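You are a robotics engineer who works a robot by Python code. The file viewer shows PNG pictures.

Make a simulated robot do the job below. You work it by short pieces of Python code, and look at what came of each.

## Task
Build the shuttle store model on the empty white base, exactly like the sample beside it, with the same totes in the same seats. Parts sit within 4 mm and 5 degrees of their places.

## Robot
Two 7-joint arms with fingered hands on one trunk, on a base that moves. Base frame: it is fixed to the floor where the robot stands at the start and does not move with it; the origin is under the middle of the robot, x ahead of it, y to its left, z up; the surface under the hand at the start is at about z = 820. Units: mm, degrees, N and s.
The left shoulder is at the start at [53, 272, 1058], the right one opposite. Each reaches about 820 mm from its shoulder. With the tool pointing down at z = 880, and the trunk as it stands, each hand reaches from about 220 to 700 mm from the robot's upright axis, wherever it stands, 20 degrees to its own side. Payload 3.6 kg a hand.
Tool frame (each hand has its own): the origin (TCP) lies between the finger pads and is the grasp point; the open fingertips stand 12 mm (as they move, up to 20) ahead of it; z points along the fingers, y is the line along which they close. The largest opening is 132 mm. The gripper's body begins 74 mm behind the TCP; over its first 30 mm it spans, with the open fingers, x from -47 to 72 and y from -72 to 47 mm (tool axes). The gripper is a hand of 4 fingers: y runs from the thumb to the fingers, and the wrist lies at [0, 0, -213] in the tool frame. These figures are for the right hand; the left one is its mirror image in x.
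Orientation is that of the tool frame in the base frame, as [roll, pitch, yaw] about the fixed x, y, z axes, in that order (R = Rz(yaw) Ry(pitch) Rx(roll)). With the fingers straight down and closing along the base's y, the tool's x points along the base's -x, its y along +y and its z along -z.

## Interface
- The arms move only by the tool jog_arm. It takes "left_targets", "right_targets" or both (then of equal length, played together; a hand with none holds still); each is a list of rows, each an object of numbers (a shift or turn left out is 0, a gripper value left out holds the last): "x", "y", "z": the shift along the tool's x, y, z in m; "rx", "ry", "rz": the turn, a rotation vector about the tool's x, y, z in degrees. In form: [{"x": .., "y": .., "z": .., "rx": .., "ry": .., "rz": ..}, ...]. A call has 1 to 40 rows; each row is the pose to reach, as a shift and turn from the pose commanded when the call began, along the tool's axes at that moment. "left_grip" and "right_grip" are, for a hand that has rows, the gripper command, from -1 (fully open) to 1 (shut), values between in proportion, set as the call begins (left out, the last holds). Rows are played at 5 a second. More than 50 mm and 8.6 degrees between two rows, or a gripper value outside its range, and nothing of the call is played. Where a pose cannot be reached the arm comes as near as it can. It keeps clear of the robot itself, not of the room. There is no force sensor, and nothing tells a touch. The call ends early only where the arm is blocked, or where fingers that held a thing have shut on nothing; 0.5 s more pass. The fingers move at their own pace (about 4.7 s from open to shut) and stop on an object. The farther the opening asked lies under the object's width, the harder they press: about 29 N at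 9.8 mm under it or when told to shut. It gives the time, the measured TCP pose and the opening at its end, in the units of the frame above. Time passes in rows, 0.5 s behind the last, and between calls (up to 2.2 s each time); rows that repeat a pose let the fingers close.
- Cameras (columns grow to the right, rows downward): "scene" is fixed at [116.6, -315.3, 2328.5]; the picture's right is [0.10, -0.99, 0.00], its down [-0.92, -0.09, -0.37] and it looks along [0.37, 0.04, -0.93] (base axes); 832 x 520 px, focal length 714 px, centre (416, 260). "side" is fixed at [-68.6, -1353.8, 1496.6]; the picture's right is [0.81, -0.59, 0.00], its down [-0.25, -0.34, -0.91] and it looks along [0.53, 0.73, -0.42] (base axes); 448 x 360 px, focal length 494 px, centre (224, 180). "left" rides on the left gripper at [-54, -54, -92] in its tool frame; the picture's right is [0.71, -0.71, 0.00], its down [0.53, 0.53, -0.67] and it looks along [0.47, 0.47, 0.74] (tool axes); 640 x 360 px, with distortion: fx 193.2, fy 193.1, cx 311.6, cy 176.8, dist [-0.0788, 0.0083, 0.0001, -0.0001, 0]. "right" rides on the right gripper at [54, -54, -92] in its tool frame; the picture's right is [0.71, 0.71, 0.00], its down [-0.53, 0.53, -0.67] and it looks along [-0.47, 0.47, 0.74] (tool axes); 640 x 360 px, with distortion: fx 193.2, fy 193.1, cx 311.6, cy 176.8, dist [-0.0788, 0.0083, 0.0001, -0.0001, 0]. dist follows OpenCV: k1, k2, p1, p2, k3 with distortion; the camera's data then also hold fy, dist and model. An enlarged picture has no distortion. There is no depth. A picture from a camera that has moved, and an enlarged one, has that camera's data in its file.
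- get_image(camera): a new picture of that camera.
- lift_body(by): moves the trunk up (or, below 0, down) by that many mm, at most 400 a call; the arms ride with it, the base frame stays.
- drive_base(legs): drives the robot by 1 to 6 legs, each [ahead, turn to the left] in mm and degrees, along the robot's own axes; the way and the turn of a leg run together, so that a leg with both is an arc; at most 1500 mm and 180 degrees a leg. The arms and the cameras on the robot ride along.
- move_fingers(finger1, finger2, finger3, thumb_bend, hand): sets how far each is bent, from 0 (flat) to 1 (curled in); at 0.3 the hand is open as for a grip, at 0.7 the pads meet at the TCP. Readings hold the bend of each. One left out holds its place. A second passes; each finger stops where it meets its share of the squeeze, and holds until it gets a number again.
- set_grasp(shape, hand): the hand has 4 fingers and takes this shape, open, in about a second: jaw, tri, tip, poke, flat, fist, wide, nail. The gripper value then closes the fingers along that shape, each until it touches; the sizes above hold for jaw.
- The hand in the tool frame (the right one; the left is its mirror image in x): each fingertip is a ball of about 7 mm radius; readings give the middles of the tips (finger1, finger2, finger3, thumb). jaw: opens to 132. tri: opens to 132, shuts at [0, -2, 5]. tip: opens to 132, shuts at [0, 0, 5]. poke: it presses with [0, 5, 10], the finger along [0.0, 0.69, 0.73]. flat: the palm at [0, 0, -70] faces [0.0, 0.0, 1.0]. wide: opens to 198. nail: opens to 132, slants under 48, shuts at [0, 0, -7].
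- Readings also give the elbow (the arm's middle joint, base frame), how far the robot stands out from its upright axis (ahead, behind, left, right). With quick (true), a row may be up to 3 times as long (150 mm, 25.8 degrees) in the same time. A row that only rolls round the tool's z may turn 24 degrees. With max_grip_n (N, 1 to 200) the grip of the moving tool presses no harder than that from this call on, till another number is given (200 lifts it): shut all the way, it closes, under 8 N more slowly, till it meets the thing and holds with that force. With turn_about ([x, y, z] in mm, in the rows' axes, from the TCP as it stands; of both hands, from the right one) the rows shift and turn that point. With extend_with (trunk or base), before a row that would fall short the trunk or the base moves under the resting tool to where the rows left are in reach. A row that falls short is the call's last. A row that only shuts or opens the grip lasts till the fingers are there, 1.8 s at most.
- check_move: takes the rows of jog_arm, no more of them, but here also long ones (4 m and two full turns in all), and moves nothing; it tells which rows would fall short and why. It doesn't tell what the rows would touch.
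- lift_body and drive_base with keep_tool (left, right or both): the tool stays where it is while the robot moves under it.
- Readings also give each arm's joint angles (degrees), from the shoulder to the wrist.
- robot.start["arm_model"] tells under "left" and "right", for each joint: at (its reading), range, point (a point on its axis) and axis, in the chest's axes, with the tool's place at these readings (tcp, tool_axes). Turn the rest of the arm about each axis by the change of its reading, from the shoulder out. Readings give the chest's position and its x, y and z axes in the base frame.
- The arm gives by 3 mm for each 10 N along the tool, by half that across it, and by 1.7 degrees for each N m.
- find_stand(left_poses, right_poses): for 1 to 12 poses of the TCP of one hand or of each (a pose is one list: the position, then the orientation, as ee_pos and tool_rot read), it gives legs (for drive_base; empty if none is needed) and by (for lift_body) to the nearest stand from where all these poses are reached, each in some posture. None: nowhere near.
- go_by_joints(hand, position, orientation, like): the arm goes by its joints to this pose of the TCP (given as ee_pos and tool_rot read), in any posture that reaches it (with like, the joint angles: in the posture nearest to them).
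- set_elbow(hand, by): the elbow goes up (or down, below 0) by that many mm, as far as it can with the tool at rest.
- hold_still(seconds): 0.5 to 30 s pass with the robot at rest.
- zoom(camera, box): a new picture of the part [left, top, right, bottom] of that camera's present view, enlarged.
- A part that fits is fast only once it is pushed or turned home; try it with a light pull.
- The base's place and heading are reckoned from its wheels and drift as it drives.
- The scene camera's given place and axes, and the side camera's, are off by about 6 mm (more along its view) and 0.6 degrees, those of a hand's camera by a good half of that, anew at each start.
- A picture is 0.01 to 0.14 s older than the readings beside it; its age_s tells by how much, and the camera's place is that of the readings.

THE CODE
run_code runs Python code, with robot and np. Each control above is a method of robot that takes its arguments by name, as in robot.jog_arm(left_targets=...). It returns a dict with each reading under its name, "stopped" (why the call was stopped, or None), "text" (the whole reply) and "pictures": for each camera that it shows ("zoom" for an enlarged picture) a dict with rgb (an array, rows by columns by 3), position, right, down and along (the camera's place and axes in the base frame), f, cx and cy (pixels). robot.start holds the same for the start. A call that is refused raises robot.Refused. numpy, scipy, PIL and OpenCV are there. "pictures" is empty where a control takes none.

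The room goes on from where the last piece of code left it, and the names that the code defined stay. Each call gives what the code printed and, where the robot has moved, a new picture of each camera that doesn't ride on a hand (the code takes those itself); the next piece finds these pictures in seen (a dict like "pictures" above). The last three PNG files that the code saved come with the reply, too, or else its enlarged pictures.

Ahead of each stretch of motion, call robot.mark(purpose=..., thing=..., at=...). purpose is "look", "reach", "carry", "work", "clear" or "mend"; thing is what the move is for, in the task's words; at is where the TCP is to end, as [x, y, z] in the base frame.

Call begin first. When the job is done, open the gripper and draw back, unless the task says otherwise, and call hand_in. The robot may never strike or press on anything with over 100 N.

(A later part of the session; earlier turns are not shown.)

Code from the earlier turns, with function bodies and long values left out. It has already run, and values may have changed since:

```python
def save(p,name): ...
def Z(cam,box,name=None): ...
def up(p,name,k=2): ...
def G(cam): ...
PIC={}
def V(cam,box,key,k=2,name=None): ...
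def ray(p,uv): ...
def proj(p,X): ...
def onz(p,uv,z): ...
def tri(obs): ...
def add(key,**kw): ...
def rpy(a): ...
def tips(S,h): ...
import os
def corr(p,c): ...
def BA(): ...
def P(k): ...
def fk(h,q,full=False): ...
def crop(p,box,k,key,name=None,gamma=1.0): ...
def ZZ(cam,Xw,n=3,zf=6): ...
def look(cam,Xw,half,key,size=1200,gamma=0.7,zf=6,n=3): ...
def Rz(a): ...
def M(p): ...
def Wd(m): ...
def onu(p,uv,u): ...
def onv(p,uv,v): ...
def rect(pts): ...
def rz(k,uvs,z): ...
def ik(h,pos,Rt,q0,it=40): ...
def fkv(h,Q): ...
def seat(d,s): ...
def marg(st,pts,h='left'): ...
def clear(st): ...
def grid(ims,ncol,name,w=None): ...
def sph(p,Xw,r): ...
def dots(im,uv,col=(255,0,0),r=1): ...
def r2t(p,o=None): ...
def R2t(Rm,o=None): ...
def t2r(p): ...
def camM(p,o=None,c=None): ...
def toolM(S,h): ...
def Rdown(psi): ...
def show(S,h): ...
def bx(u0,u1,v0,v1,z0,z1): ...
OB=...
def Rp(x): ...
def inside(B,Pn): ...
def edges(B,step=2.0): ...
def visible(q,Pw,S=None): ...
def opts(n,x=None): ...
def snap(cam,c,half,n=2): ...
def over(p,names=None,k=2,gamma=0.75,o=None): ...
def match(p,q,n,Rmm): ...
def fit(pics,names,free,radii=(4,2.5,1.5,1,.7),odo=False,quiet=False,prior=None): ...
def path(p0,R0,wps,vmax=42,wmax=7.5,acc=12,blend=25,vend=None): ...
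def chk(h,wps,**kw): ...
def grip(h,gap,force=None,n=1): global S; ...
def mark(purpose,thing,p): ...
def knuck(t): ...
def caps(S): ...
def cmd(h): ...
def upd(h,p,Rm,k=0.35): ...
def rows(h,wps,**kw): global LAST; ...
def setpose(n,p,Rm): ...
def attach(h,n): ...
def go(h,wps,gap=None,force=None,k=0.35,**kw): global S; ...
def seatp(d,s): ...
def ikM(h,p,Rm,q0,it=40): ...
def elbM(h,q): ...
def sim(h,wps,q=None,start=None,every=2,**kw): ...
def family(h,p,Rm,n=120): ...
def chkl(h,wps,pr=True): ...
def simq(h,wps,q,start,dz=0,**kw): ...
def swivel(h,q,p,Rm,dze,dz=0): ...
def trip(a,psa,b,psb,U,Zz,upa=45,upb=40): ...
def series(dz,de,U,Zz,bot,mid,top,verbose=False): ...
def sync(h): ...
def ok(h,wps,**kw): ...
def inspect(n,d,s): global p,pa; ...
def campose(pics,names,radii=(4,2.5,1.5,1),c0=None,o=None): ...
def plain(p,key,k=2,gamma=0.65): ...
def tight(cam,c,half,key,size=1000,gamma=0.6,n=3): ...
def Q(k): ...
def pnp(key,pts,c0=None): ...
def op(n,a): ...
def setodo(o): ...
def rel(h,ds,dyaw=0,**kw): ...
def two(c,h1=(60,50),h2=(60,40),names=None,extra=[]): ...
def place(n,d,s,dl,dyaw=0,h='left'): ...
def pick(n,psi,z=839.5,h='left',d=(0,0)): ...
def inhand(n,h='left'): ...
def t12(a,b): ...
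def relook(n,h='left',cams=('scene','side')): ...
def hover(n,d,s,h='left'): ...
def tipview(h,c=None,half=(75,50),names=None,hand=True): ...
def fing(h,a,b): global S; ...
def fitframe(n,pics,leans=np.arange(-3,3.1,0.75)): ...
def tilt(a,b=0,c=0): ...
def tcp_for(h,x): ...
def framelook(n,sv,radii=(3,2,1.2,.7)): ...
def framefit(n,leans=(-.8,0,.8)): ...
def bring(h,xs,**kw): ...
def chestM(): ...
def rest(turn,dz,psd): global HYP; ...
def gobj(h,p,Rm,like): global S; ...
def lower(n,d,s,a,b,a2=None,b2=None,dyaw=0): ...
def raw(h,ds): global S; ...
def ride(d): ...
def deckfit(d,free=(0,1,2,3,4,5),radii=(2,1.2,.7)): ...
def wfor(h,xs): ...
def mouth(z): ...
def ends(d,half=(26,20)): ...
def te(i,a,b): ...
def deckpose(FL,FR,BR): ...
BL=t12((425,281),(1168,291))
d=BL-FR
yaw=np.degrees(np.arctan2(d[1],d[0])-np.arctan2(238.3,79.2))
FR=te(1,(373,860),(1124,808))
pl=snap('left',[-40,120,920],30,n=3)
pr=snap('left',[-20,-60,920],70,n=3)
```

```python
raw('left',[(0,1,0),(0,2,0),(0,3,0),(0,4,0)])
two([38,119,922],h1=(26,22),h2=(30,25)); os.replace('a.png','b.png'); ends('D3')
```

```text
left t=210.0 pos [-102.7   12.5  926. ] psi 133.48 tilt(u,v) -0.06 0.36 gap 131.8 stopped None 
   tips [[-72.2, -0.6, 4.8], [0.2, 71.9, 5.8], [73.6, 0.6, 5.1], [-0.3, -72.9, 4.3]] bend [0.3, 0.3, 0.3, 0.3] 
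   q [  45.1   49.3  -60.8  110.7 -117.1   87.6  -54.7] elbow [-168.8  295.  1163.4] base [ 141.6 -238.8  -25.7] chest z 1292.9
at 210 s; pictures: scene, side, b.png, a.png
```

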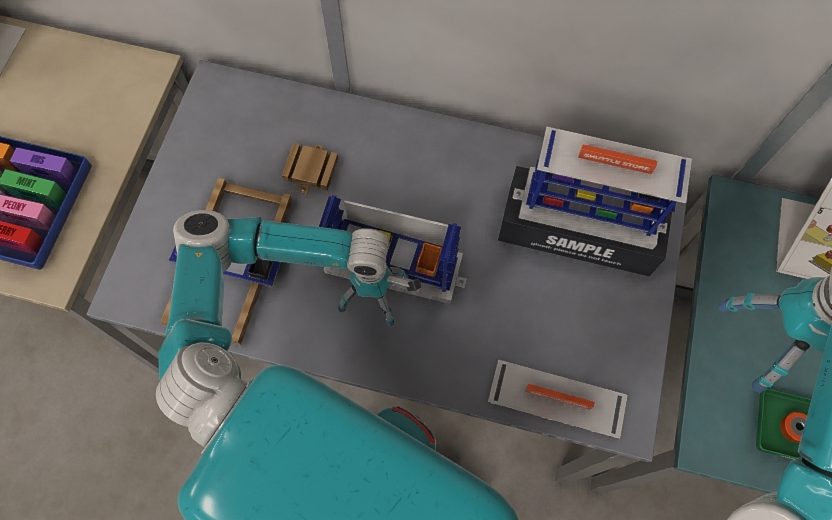

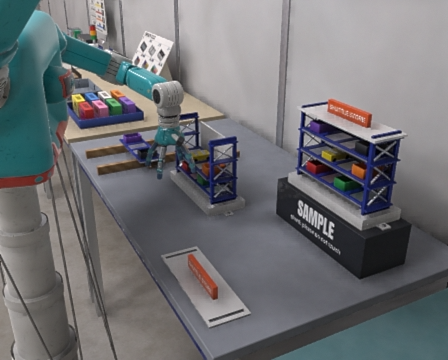

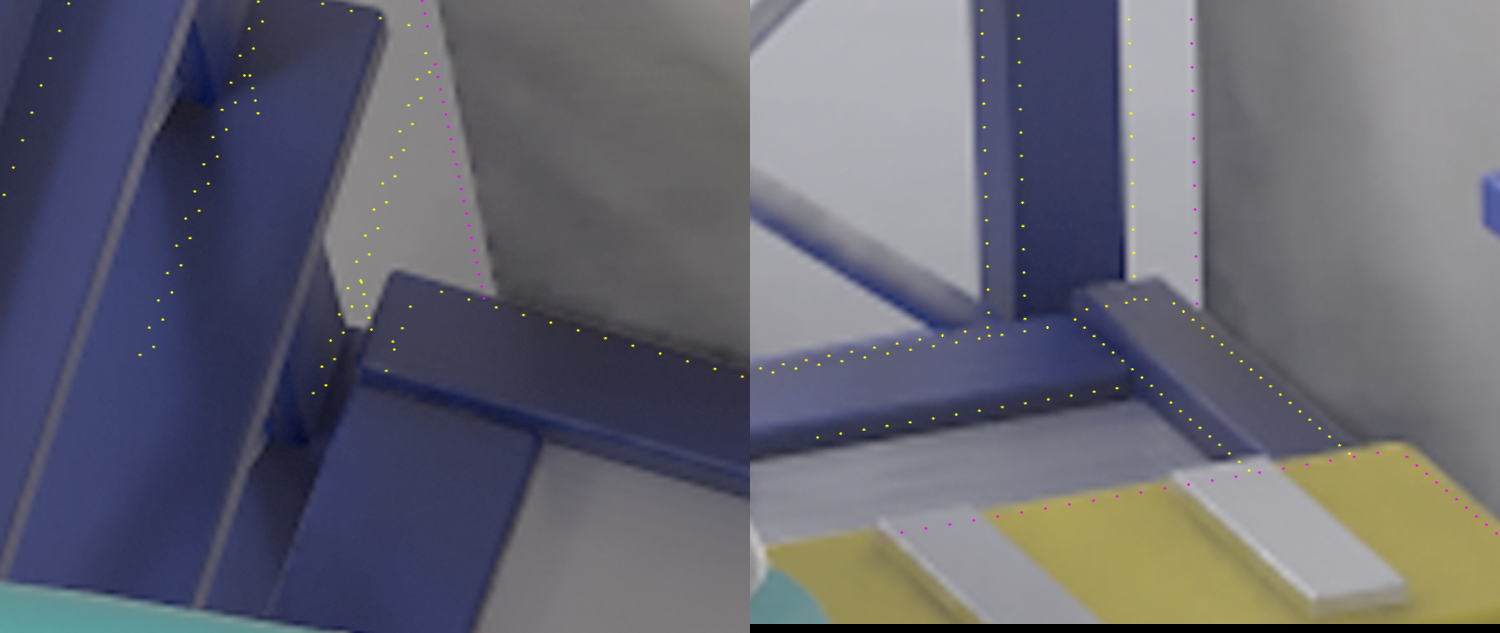

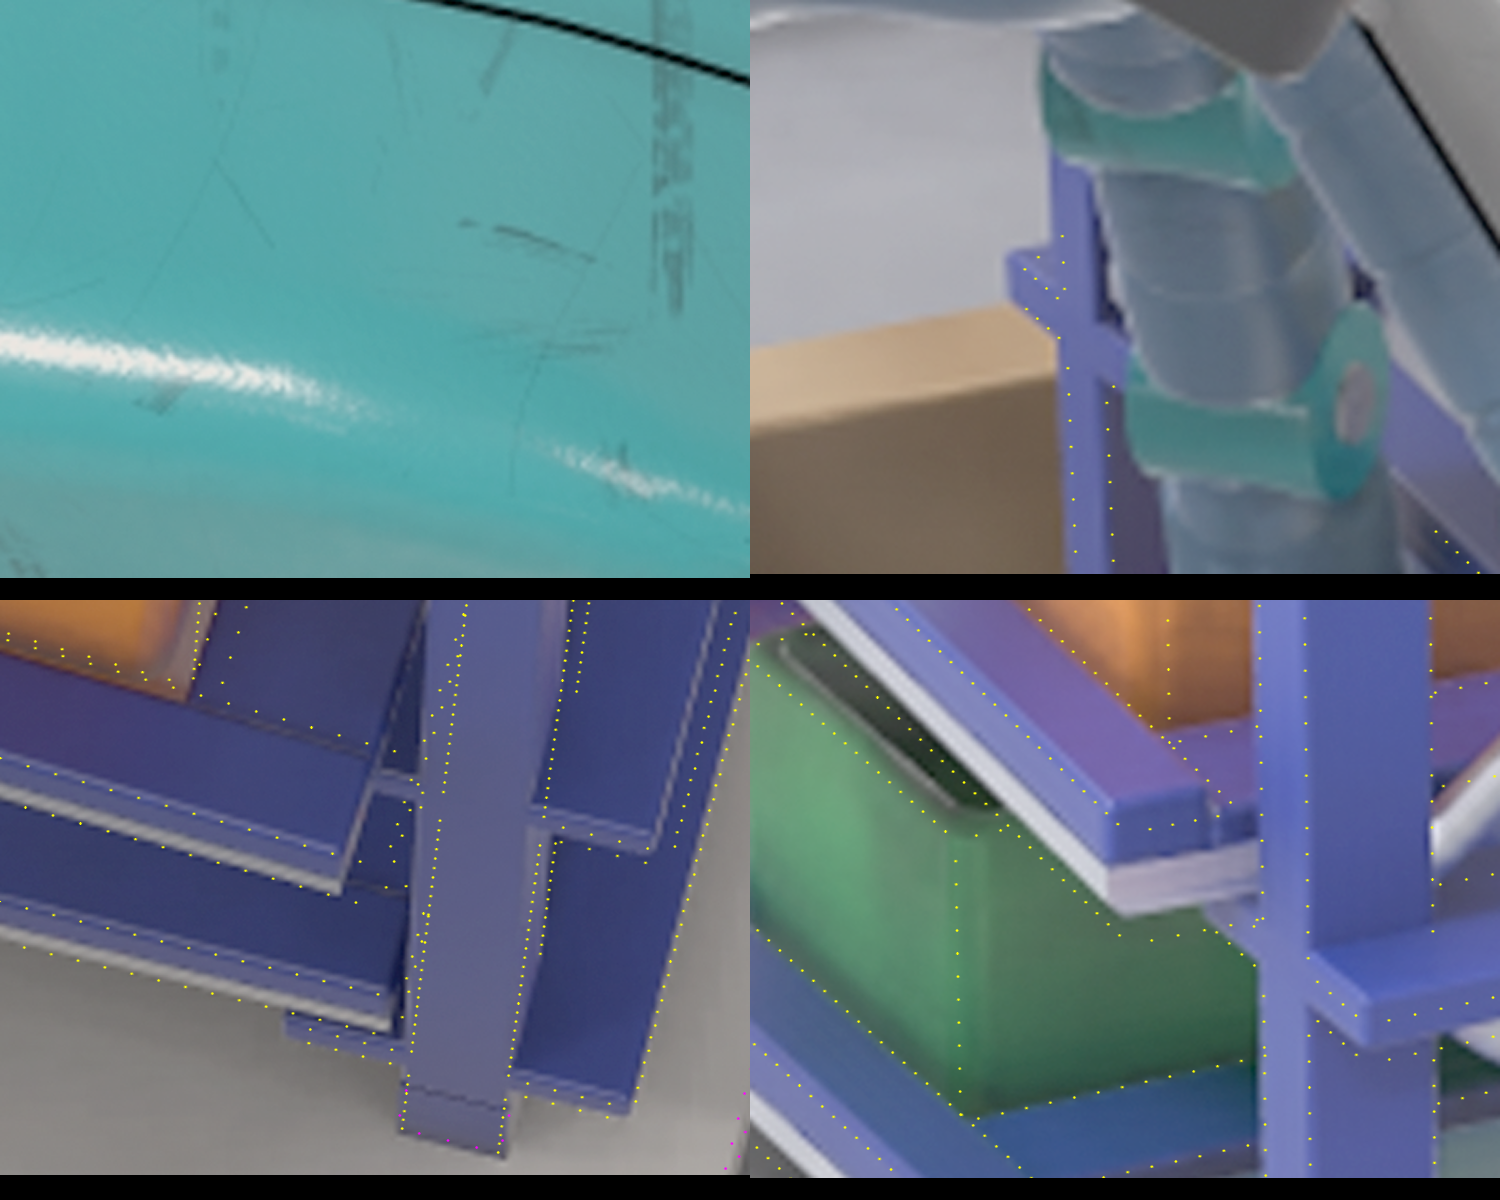

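```python
FR=te(1,(343,852),(1109,803)); te(1,(657,841),(1366,1006))
BL=t12((393,270),(1157,276)); d=BL-FR; yaw=np.degrees(np.arctan2(d[1],d[0])-np.arctan2(238.3,79.2)); print('yaw',yaw,np.linalg.norm(d[:2]))
OB['D3'][1]=np.array([*((BL+FR)/2)[:2],916,0,0,yaw]); ride('D3'); print(op('D3',[39.6,-119.15,0]),op('D3',[-39.6,119.15,0]))
print(OB['F1'][1],OB['F2'][1])
OB['F1'][1][3]-=1.3; OB['F2'][1][3]-=1.0
for n in('F1','F2'):
    c=OB[n][1][:3]+[0,0,120]; ps=[snap(cam,c+[0,0,dz],70) for cam in('scene','side') for dz in(-50,50)]
    fit(ps,n,(0,1,2,3,4,5),radii=(1.5,1,.6))
    print('inner face at 921',op(n,[-35,-3.65*np.sign(c[1]),98.6]),op(n,[30,-3.65*np.sign(c[1]),98.6]))
two([28,-120,922],h1=(26,22),h2=(20,16))
```

```text
(array([ -48.9, -116.2,  925. ]), [0.0, 0.0])
(array([ -39.3, -136.7,  916. ]), [0.1, 0.1])
(array([ 40.4, 118.2, 925. ]), [0.1, 0.1])
yaw -2.481216636386039 250.8469248323906
[  30.2 -119.7  916. ] [-38.6 121.8 916. ]
[ -0.3 124.5 822.4   0.3  -0.   -0.3] [  -0.1 -124.9  822.2    0.2   -0.    -0.2]
fit ['F1'] [-0.32, 124.15, 822.36, -1.11, 0.1, -0.17] change [-0.07, -0.34, -0.04, -0.1, 0.13, 0.13] n 753 med 0.11
inner face at 921 [-35.2 122.5 921.1] [ 29.8 122.3 921. ]
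fit ['F2'] [0.29, -125.38, 822.32, -1.04, 0.16, 0.14] change [0.44, -0.48, 0.13, -0.19, 0.17, 0.3] n 2242 med 0.13
inner face at 921 [ -34.4 -120.   920.9] [  30.6 -119.9  920.8]
at 210 s; pictures: a.png
```

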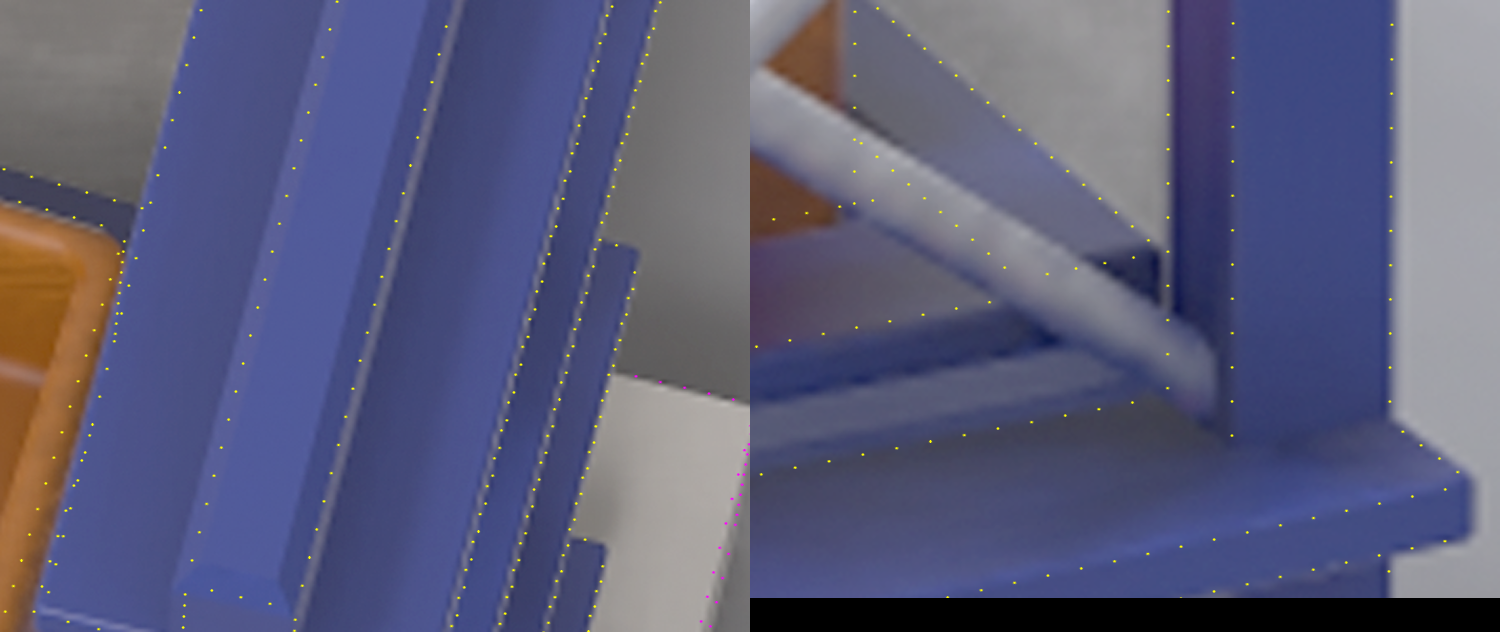

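```python
mark('mend','middle deck',[-85,28.5,933.5])
raw('left',[(-3,-1,0),(-7,-1,0),(-8,2,7),(-6,6,15),(0,10,18)]); sync('left')
go('left',[([-72,29,944],135),([-72,29,937],135)],acc=5,vmax=14,blend=5)
for n in('F1','F2'):
    c=OB[n][1][:3]+[0,0,120]; ps=[snap(cam,c+[0,0,dz],70) for cam in('scene','side') for dz in(-50,50)]
    fit(ps,n,(0,1,2,3,4,5),radii=(2,1.5,1,.6))
ends('D3'); os.replace('a.png','b.png')
tipview('left',c=np.array([-22,28,930]),half=(75,50),hand=True)
```

```text
left t=211.4 pos [-99.6  22.8 944.1] psi 134.78 tilt(u,v) -0.00 -0.14 gap 131.7 stopped None 
   tips [[-73.3, 0.2, 5.2], [0.2, 71.9, 5.8], [73.6, 0.6, 5.1], [-0.3, -72.9, 4.3]] bend [0.29, 0.3, 0.3, 0.3] 
   q [  45.7   52.   -59.1  113.3 -115.2   88.8  -53.6] elbow [-171.5  303.6 1176.1] base [ 141.6 -238.8  -25.7] chest z 1293.4
left t=212.9 pos [-72.2  29.6 936.9] psi 135.18 tilt(u,v) 0.14 0.28 gap 131.5 stopped None 
   tips [[-72.8, -0.1, 5.1], [0.2, 71.9, 5.8], [73.6, 0.6, 5.1], [-0.3, -72.9, 4.3]] bend [0.3, 0.3, 0.3, 0.3] 
   q [  46.4   51.9  -58.9  107.1 -114.1   86.9  -58.6] elbow [-168.1  301.3 1179.7] base [ 141.6 -238.8  -25.7] chest z 1293.4
   miss [-0.2  0.6 -0.1] rows 6
fit ['F1'] [-0.63, 123.61, 820.79, -1.99, 0.99, -0.77] change [-0.31, -0.54, -1.58, -0.88, 0.9, -0.59] n 391 med 0.09
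fit ['F2'] [0.28, -125.19, 821.88, -0.05, -0.01, -0.4] change [-0.02, 0.19, -0.44, 0.99, -0.16, -0.54] n 2201 med 0.10
at 213 s; pictures: scene, side, b.png, a.png
```

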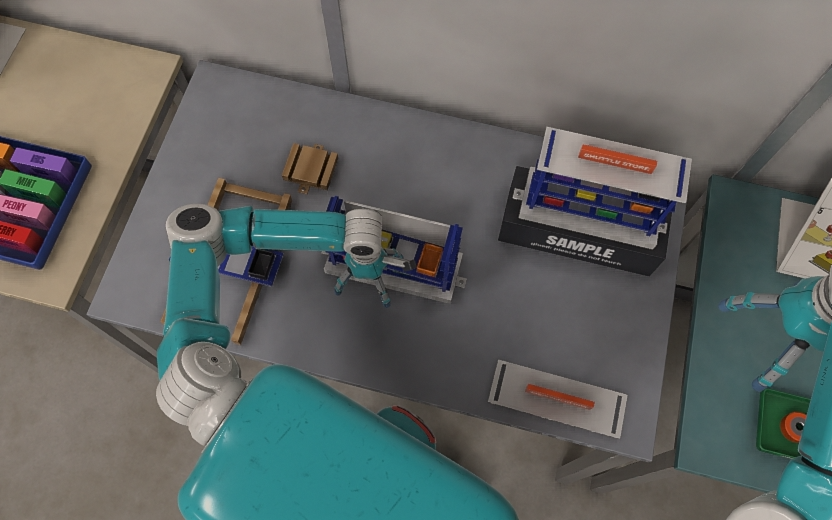

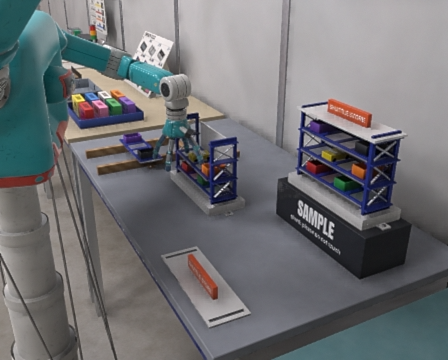

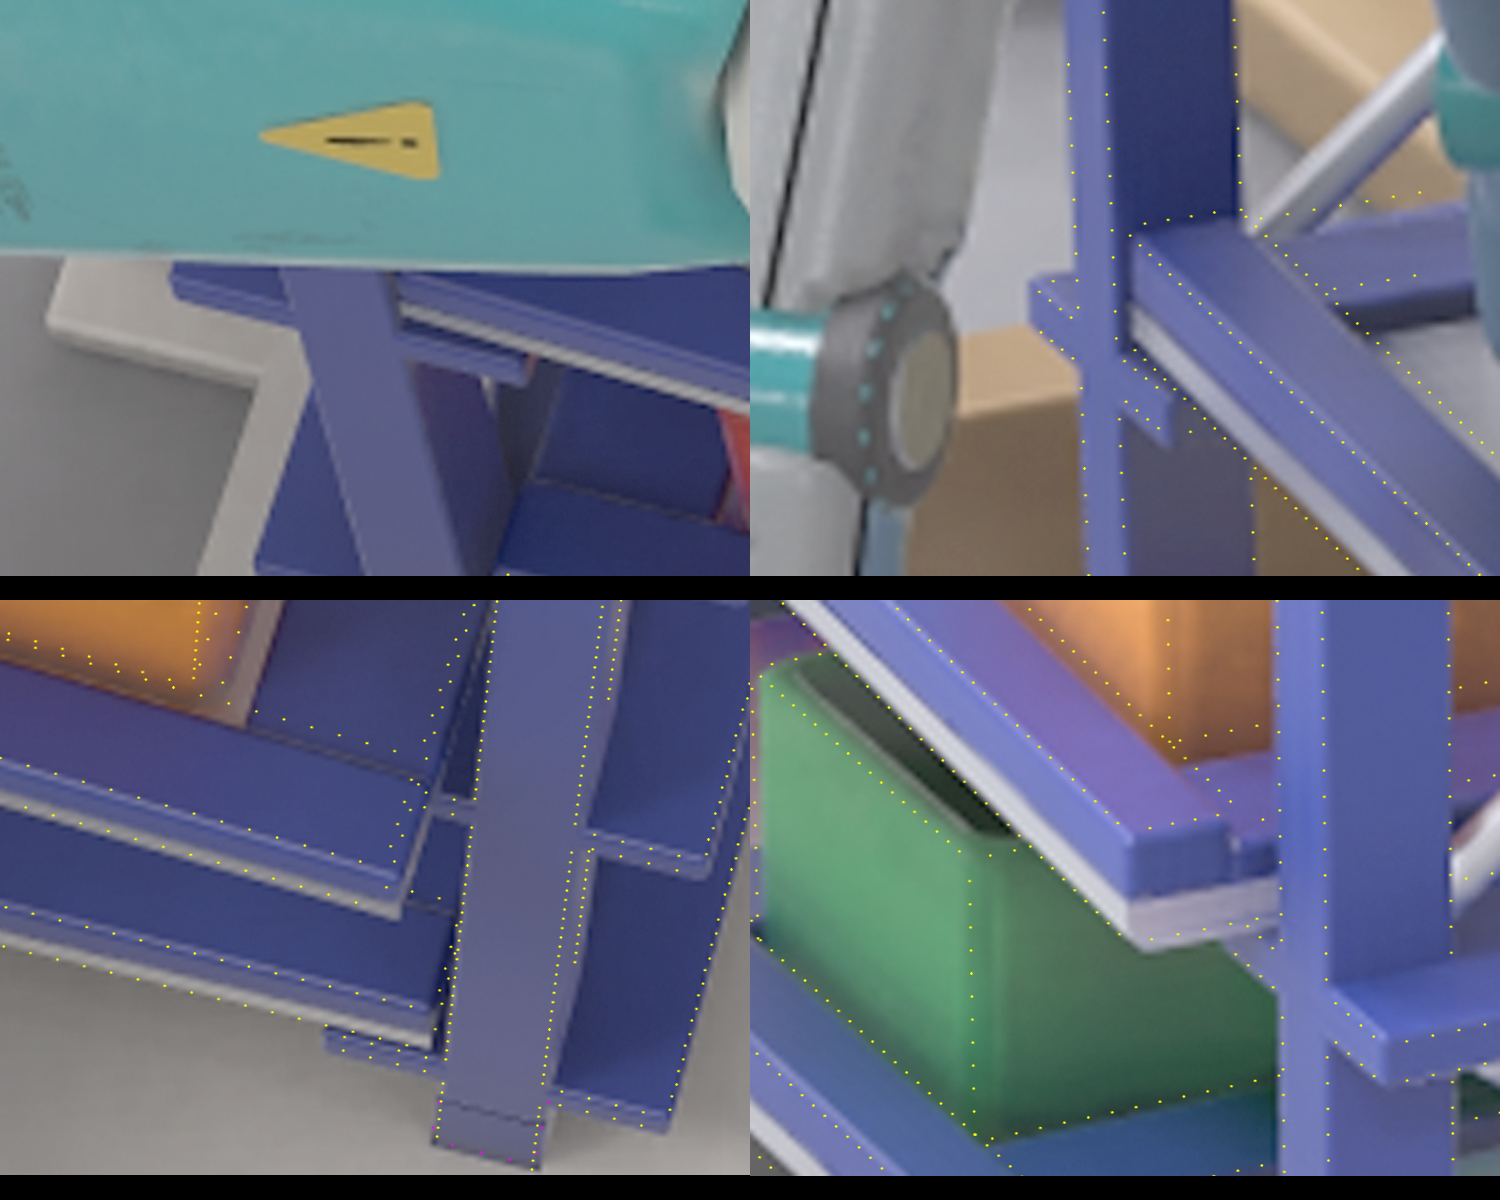

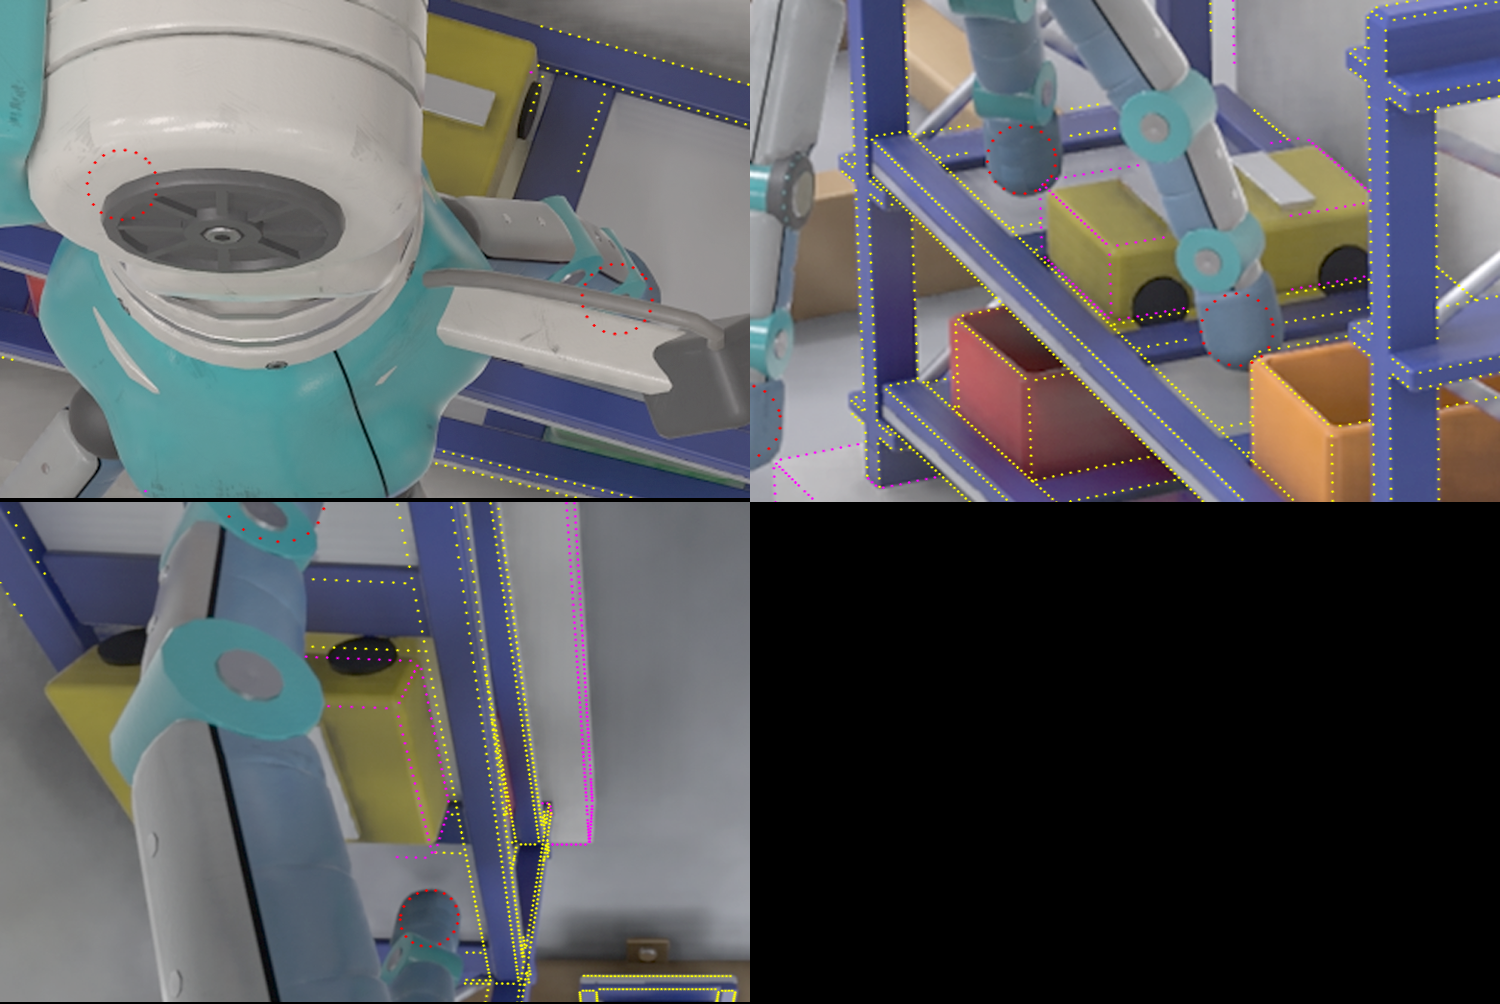

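```python
FR=te(1,(402,880),(1133,838)); FL=te(0,(395,272),(1131,240))
OB['F1'][1]=np.array([-0.2,124.5,822.4,0,0,-.2]); OB['F2'][1]=np.array([0,-125.1,822.2,0,0,-.2])
OB['D3'][1]=np.array([-4.4,-1.1,915.4,0,0,-2.5]); ride('D3')
go('left',[([-76,29.3,933.4],135),([-85,29.8,933.4],135)],acc=2,vmax=3,blend=2)
ends('D3')
```

```text
(array([ -49.3, -118.2,  924.7]), [0.2, 0.2])
(array([-38.7, 120. , 924.4]), [0.1, 0.1])
left t=214.6 pos [-84.5  30.4 931.7] psi 135.08 tilt(u,v) 0.14 0.14 gap 131.5 stopped None 
   tips [[-72.8, -0.1, 5.1], [-0.3, 72.4, 5.2], [73.6, 0.6, 5.1], [-0.3, -72.9, 4.3]] bend [0.29, 0.3, 0.3, 0.3] 
   q [  45.2   52.4  -59.3  109.8 -115.2   86.8  -56.7] elbow [-170.2  309.6 1175.6] base [ 141.6 -238.8  -25.7] chest z 1293.4
   miss [ 0.5  0.6 -1.7] rows 7
at 215 s; pictures: scene, side, a.png
```

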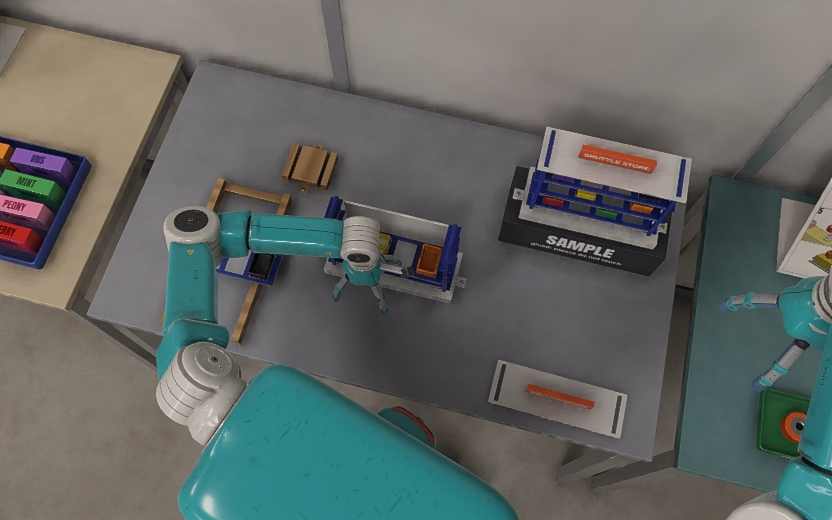

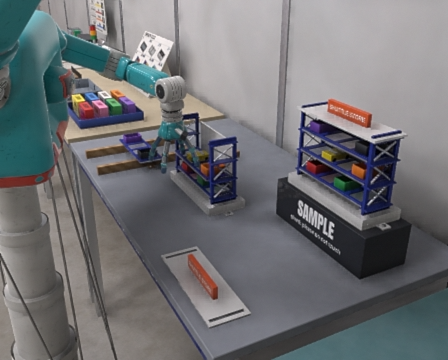

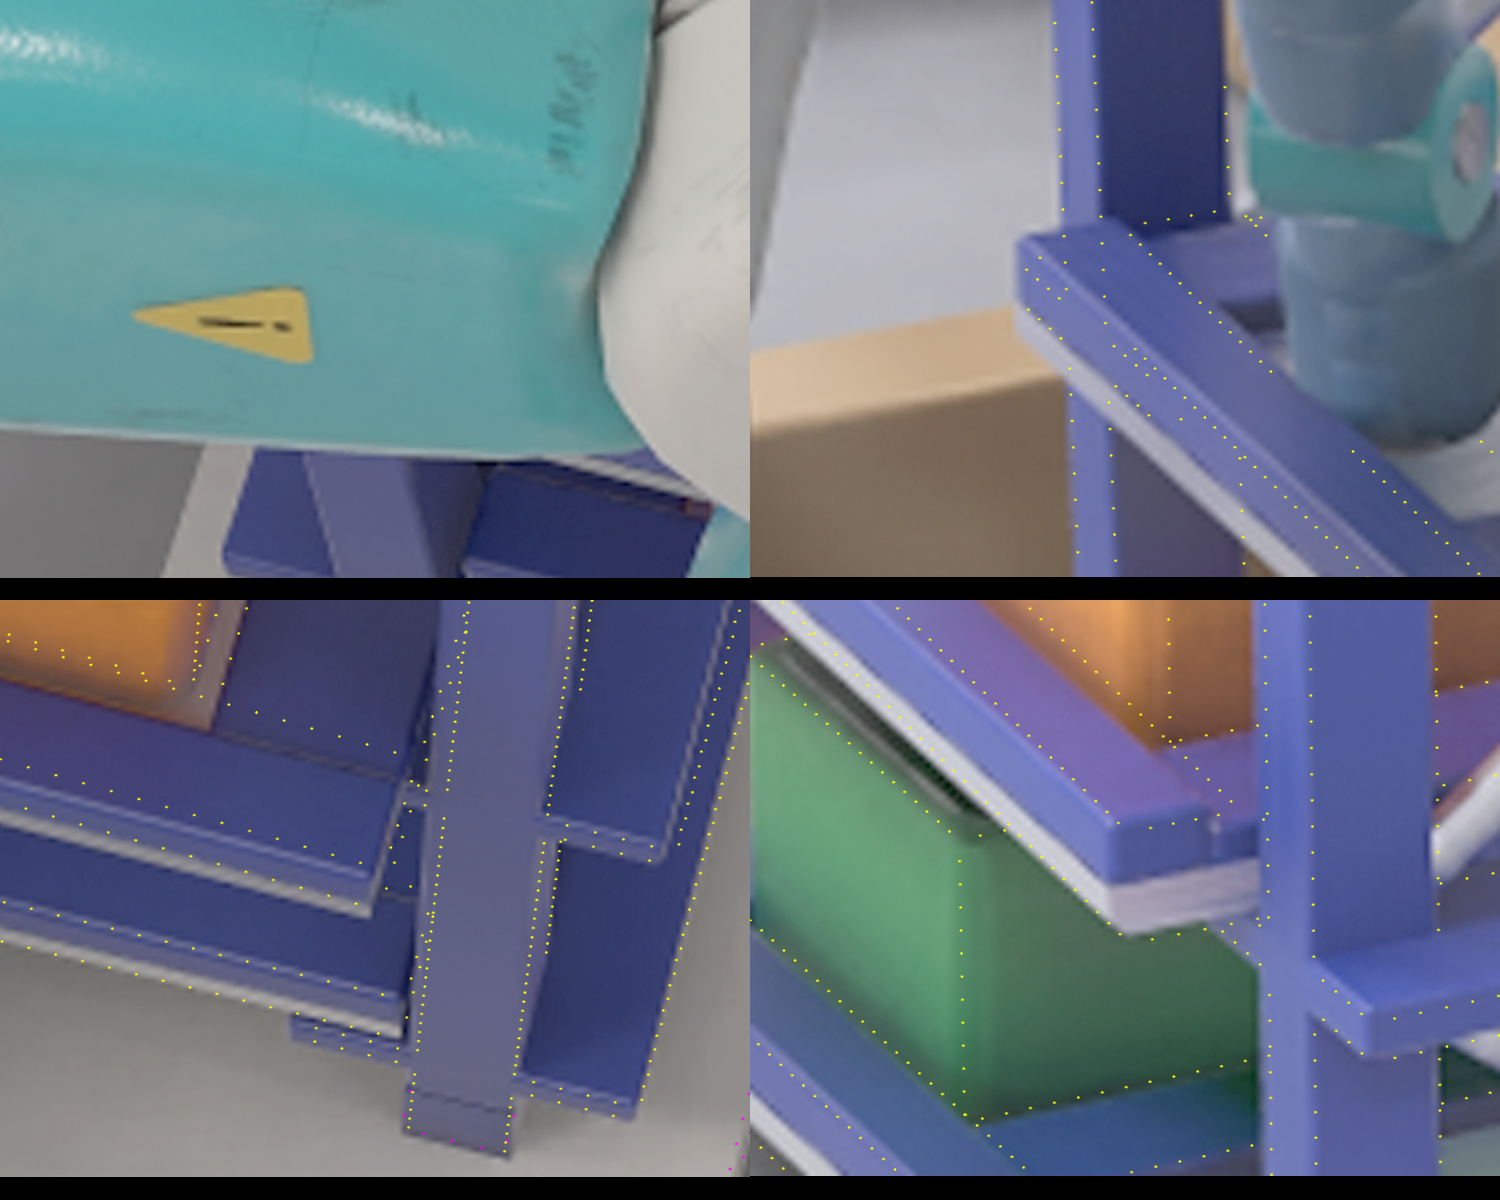

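```python
FR=te(1,(373,877),(1110,826)); te(1,(665,847),(1366,1016))
two([32,119,922],h1=(26,22),h2=(30,25)); PIC['l1']=PIC['t1']; os.replace('a.png','b.png')
pr=tight('side',[28,-120,922],(20,16),'t5'); os.remove('t5.png'); grid([over(pr,k=750/pr['rgb'].shape[1],gamma=1)],1,'a.png')
```

```text
(array([ -50.1, -118.3,  924.4]), [0.1, 0.1])
(array([ -39.6, -137. ,  915.5]), [0.1, 0.1])
at 215 s; pictures: b.png, a.png
```

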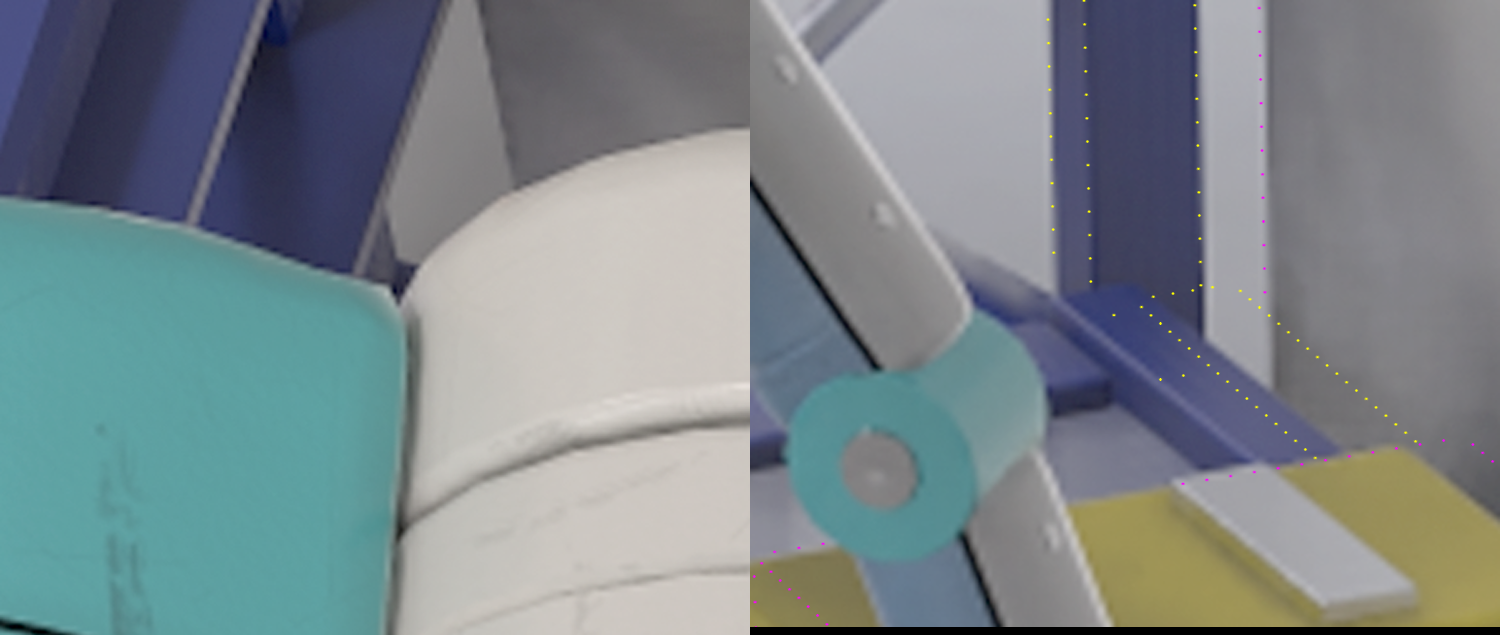

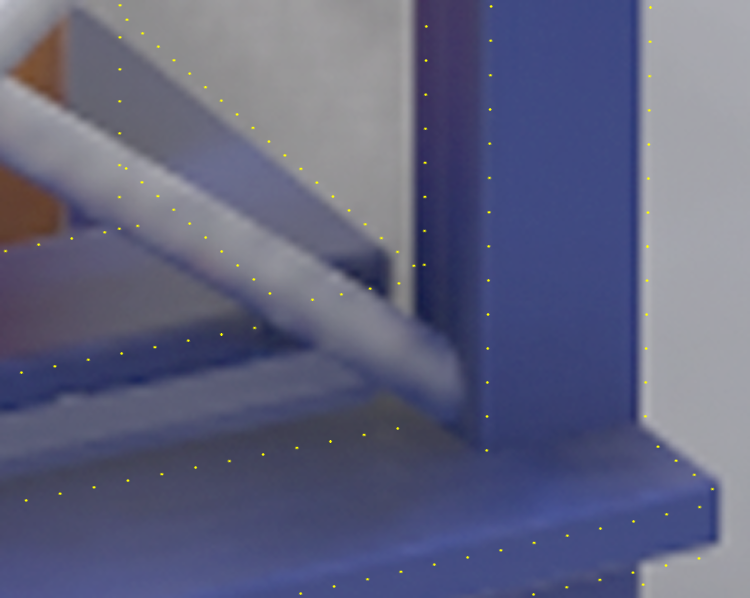

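```python
def onz(key,px,z,off=(0,0)):
    k=750/PIC[key]['rgb'].shape[1]; o,d=ray(Q(key),(np.array(px)-off)/k); return o+d*(z-o[2])/d[2]
print('FL',onz('e0side',(1015,241),924.4,(750,0)),'FR',onz('e1side',(1110,826),924.4,(750,600)),'BL',onz('t2',(1138,283),924.4,(750,0)),'BR',onz('t5',(390,250),924.4))
a=onz('e1scene',(373,877),924.4,(0,600)); b=onz('e1scene',(0,781),924.4,(0,600)); print(a,b,np.degrees(np.arctan2(-(b-a)[0],(b-a)[1])))
for n in('F1','F2'):
    c=OB[n][1][:3]+[0,0,120]; ps=[snap(cam,c+[0,0,dz],70) for cam in('scene','side') for dz in(-50,50)]
    fit(ps,n,(3,),radii=(2.5,1.5,1,.6))
    print('inner face at 921',op(n,[-35,-3.65*np.sign(c[1]),98.6]),op(n,[30,-3.65*np.sign(c[1]),98.6]))
def tops():
    ims=[]
    for i,n in enumerate(('F1','F2')):
        c=op(n,[0,0,205])
        for cam in('scene','side'):
            key='e%d%s'%(i,cam); a=tight(cam,c,(60,48),key,size=800); os.remove(key+'.png'); im=over(a,k=750/a['rgb'].shape[1],gamma=1); pad=np.zeros((600,750,3),np.uint8); pad[:min(600,im.shape[0])]=im[:600,:750]; ims.append(pad)
    grid(ims,2,'a.png')
tops()
```

```text
FL [-46.7 119.8 924.4] FR [ -50.2 -118.3  924.4] BL [ 33.1 119.1 924.4] BR [  29.2 -119.2  924.4]
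[ -50.  -118.3  924.4] [-49.6 -91.6 924.4] -0.7622740912764708
fit ['F1'] [-0.2, 124.5, 822.4, 0.21, 0.0, -0.2] change [0.0, 0.0, 0.0, 0.21, 0.0, 0.0] n 562 med 0.14
inner face at 921 [-35.2 120.6 921. ] [ 29.8 120.4 921. ]
fit ['F2'] [0.0, -125.1, 822.2, -0.65, 0.0, -0.2] change [0.0, 0.0, 0.0, -0.65, 0.0, 0.0] n 2244 med 0.16
inner face at 921 [ -35.  -120.2  920.8] [  30.  -120.4  920.8]
at 215 s; pictures: a.png
```

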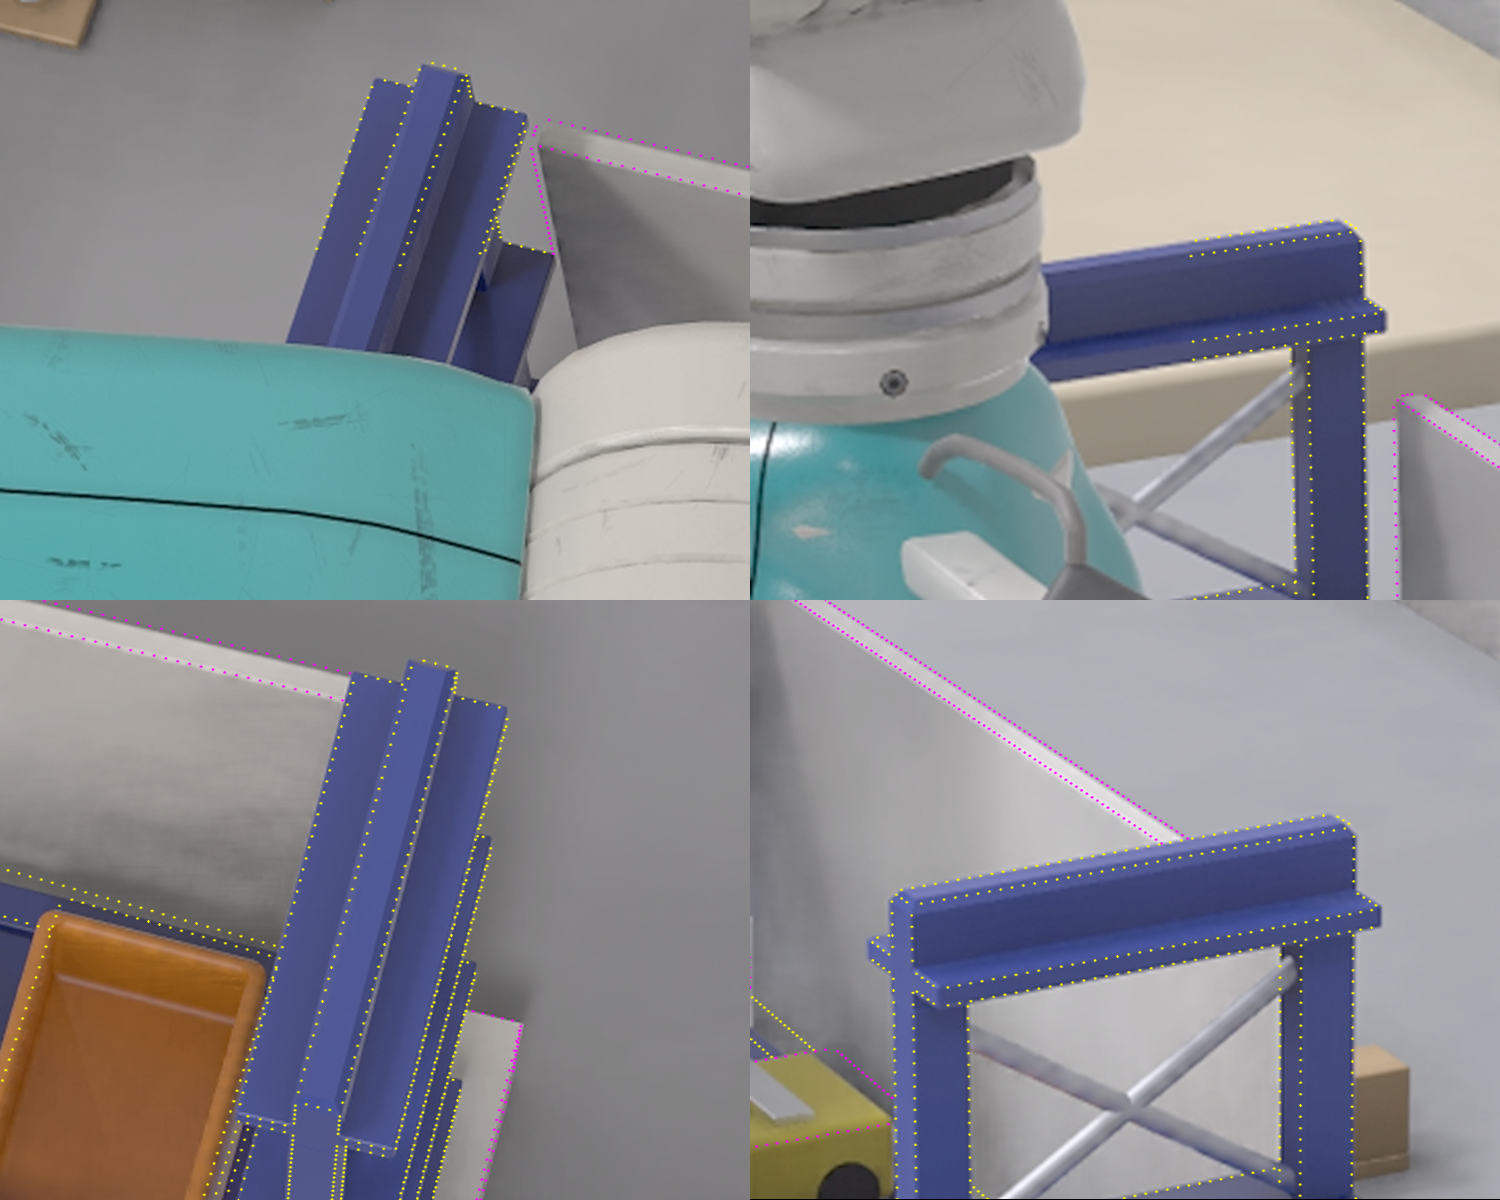

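```python
OB['D3'][1]=np.array([-8.7,0.35,915.4,0,0,-0.82]); ride('D3')
w=[([-83,30,945],135),([-114,24,944],135),([-114,-35,925.5],135.3)]
ok('left',w,acc=5,vmax=20,blend=[5,8])
mark('mend','middle deck',[-98.5,-35,925.3])
go('left',w,acc=5,vmax=20,blend=[5,8])
go('left',[([-104.5,-34.5,925.3],135.3)],acc=2,vmax=3)
ends('D3')
pr=tight('side',[28,-120,922],(20,16),'t5'); os.remove('t5.png'); grid([over(pr,k=750/pr['rgb'].shape[1],gamma=1)],1,'b.png')
```

```text
left t=217.1 pos [-115.1  -34.5  924.9] psi 135.08 tilt(u,v) 0.14 0.14 gap 131.5 stopped None 
   tips [[-72.8, -0.1, 5.1], [-0.3, 72.4, 5.2], [73.6, 0.6, 5.1], [-0.3, -72.9, 4.3]] bend [0.3, 0.3, 0.3, 0.3] 
   q [  47.7   41.4  -62.2  108.  -119.2   90.6  -48.7] elbow [-157.2  251.6 1152.4] base [ 141.6 -238.8  -25.7] chest z 1293.9
   miss [-1.1  0.5 -0.6] rows 10
left t=218.5 pos [-104.9  -34.9  926. ] psi 135.08 tilt(u,v) 0.14 0.14 gap 131.4 stopped None 
   tips [[-72.8, -0.1, 5.1], [-0.3, 72.0, 4.8], [73.6, 0.6, 5.1], [-0.3, -72.9, 4.3]] bend [0.3, 0.3, 0.3, 0.3] 
   q [  48.2   41.5  -61.9  106.1 -118.6   90.   -50.4] elbow [-156.5  251.  1154.8] base [ 141.6 -238.8  -25.7] chest z 1293.9
   miss [-0.4 -0.4  0.7] rows 5
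at 218 s; pictures: scene, side, a.png, b.png
```

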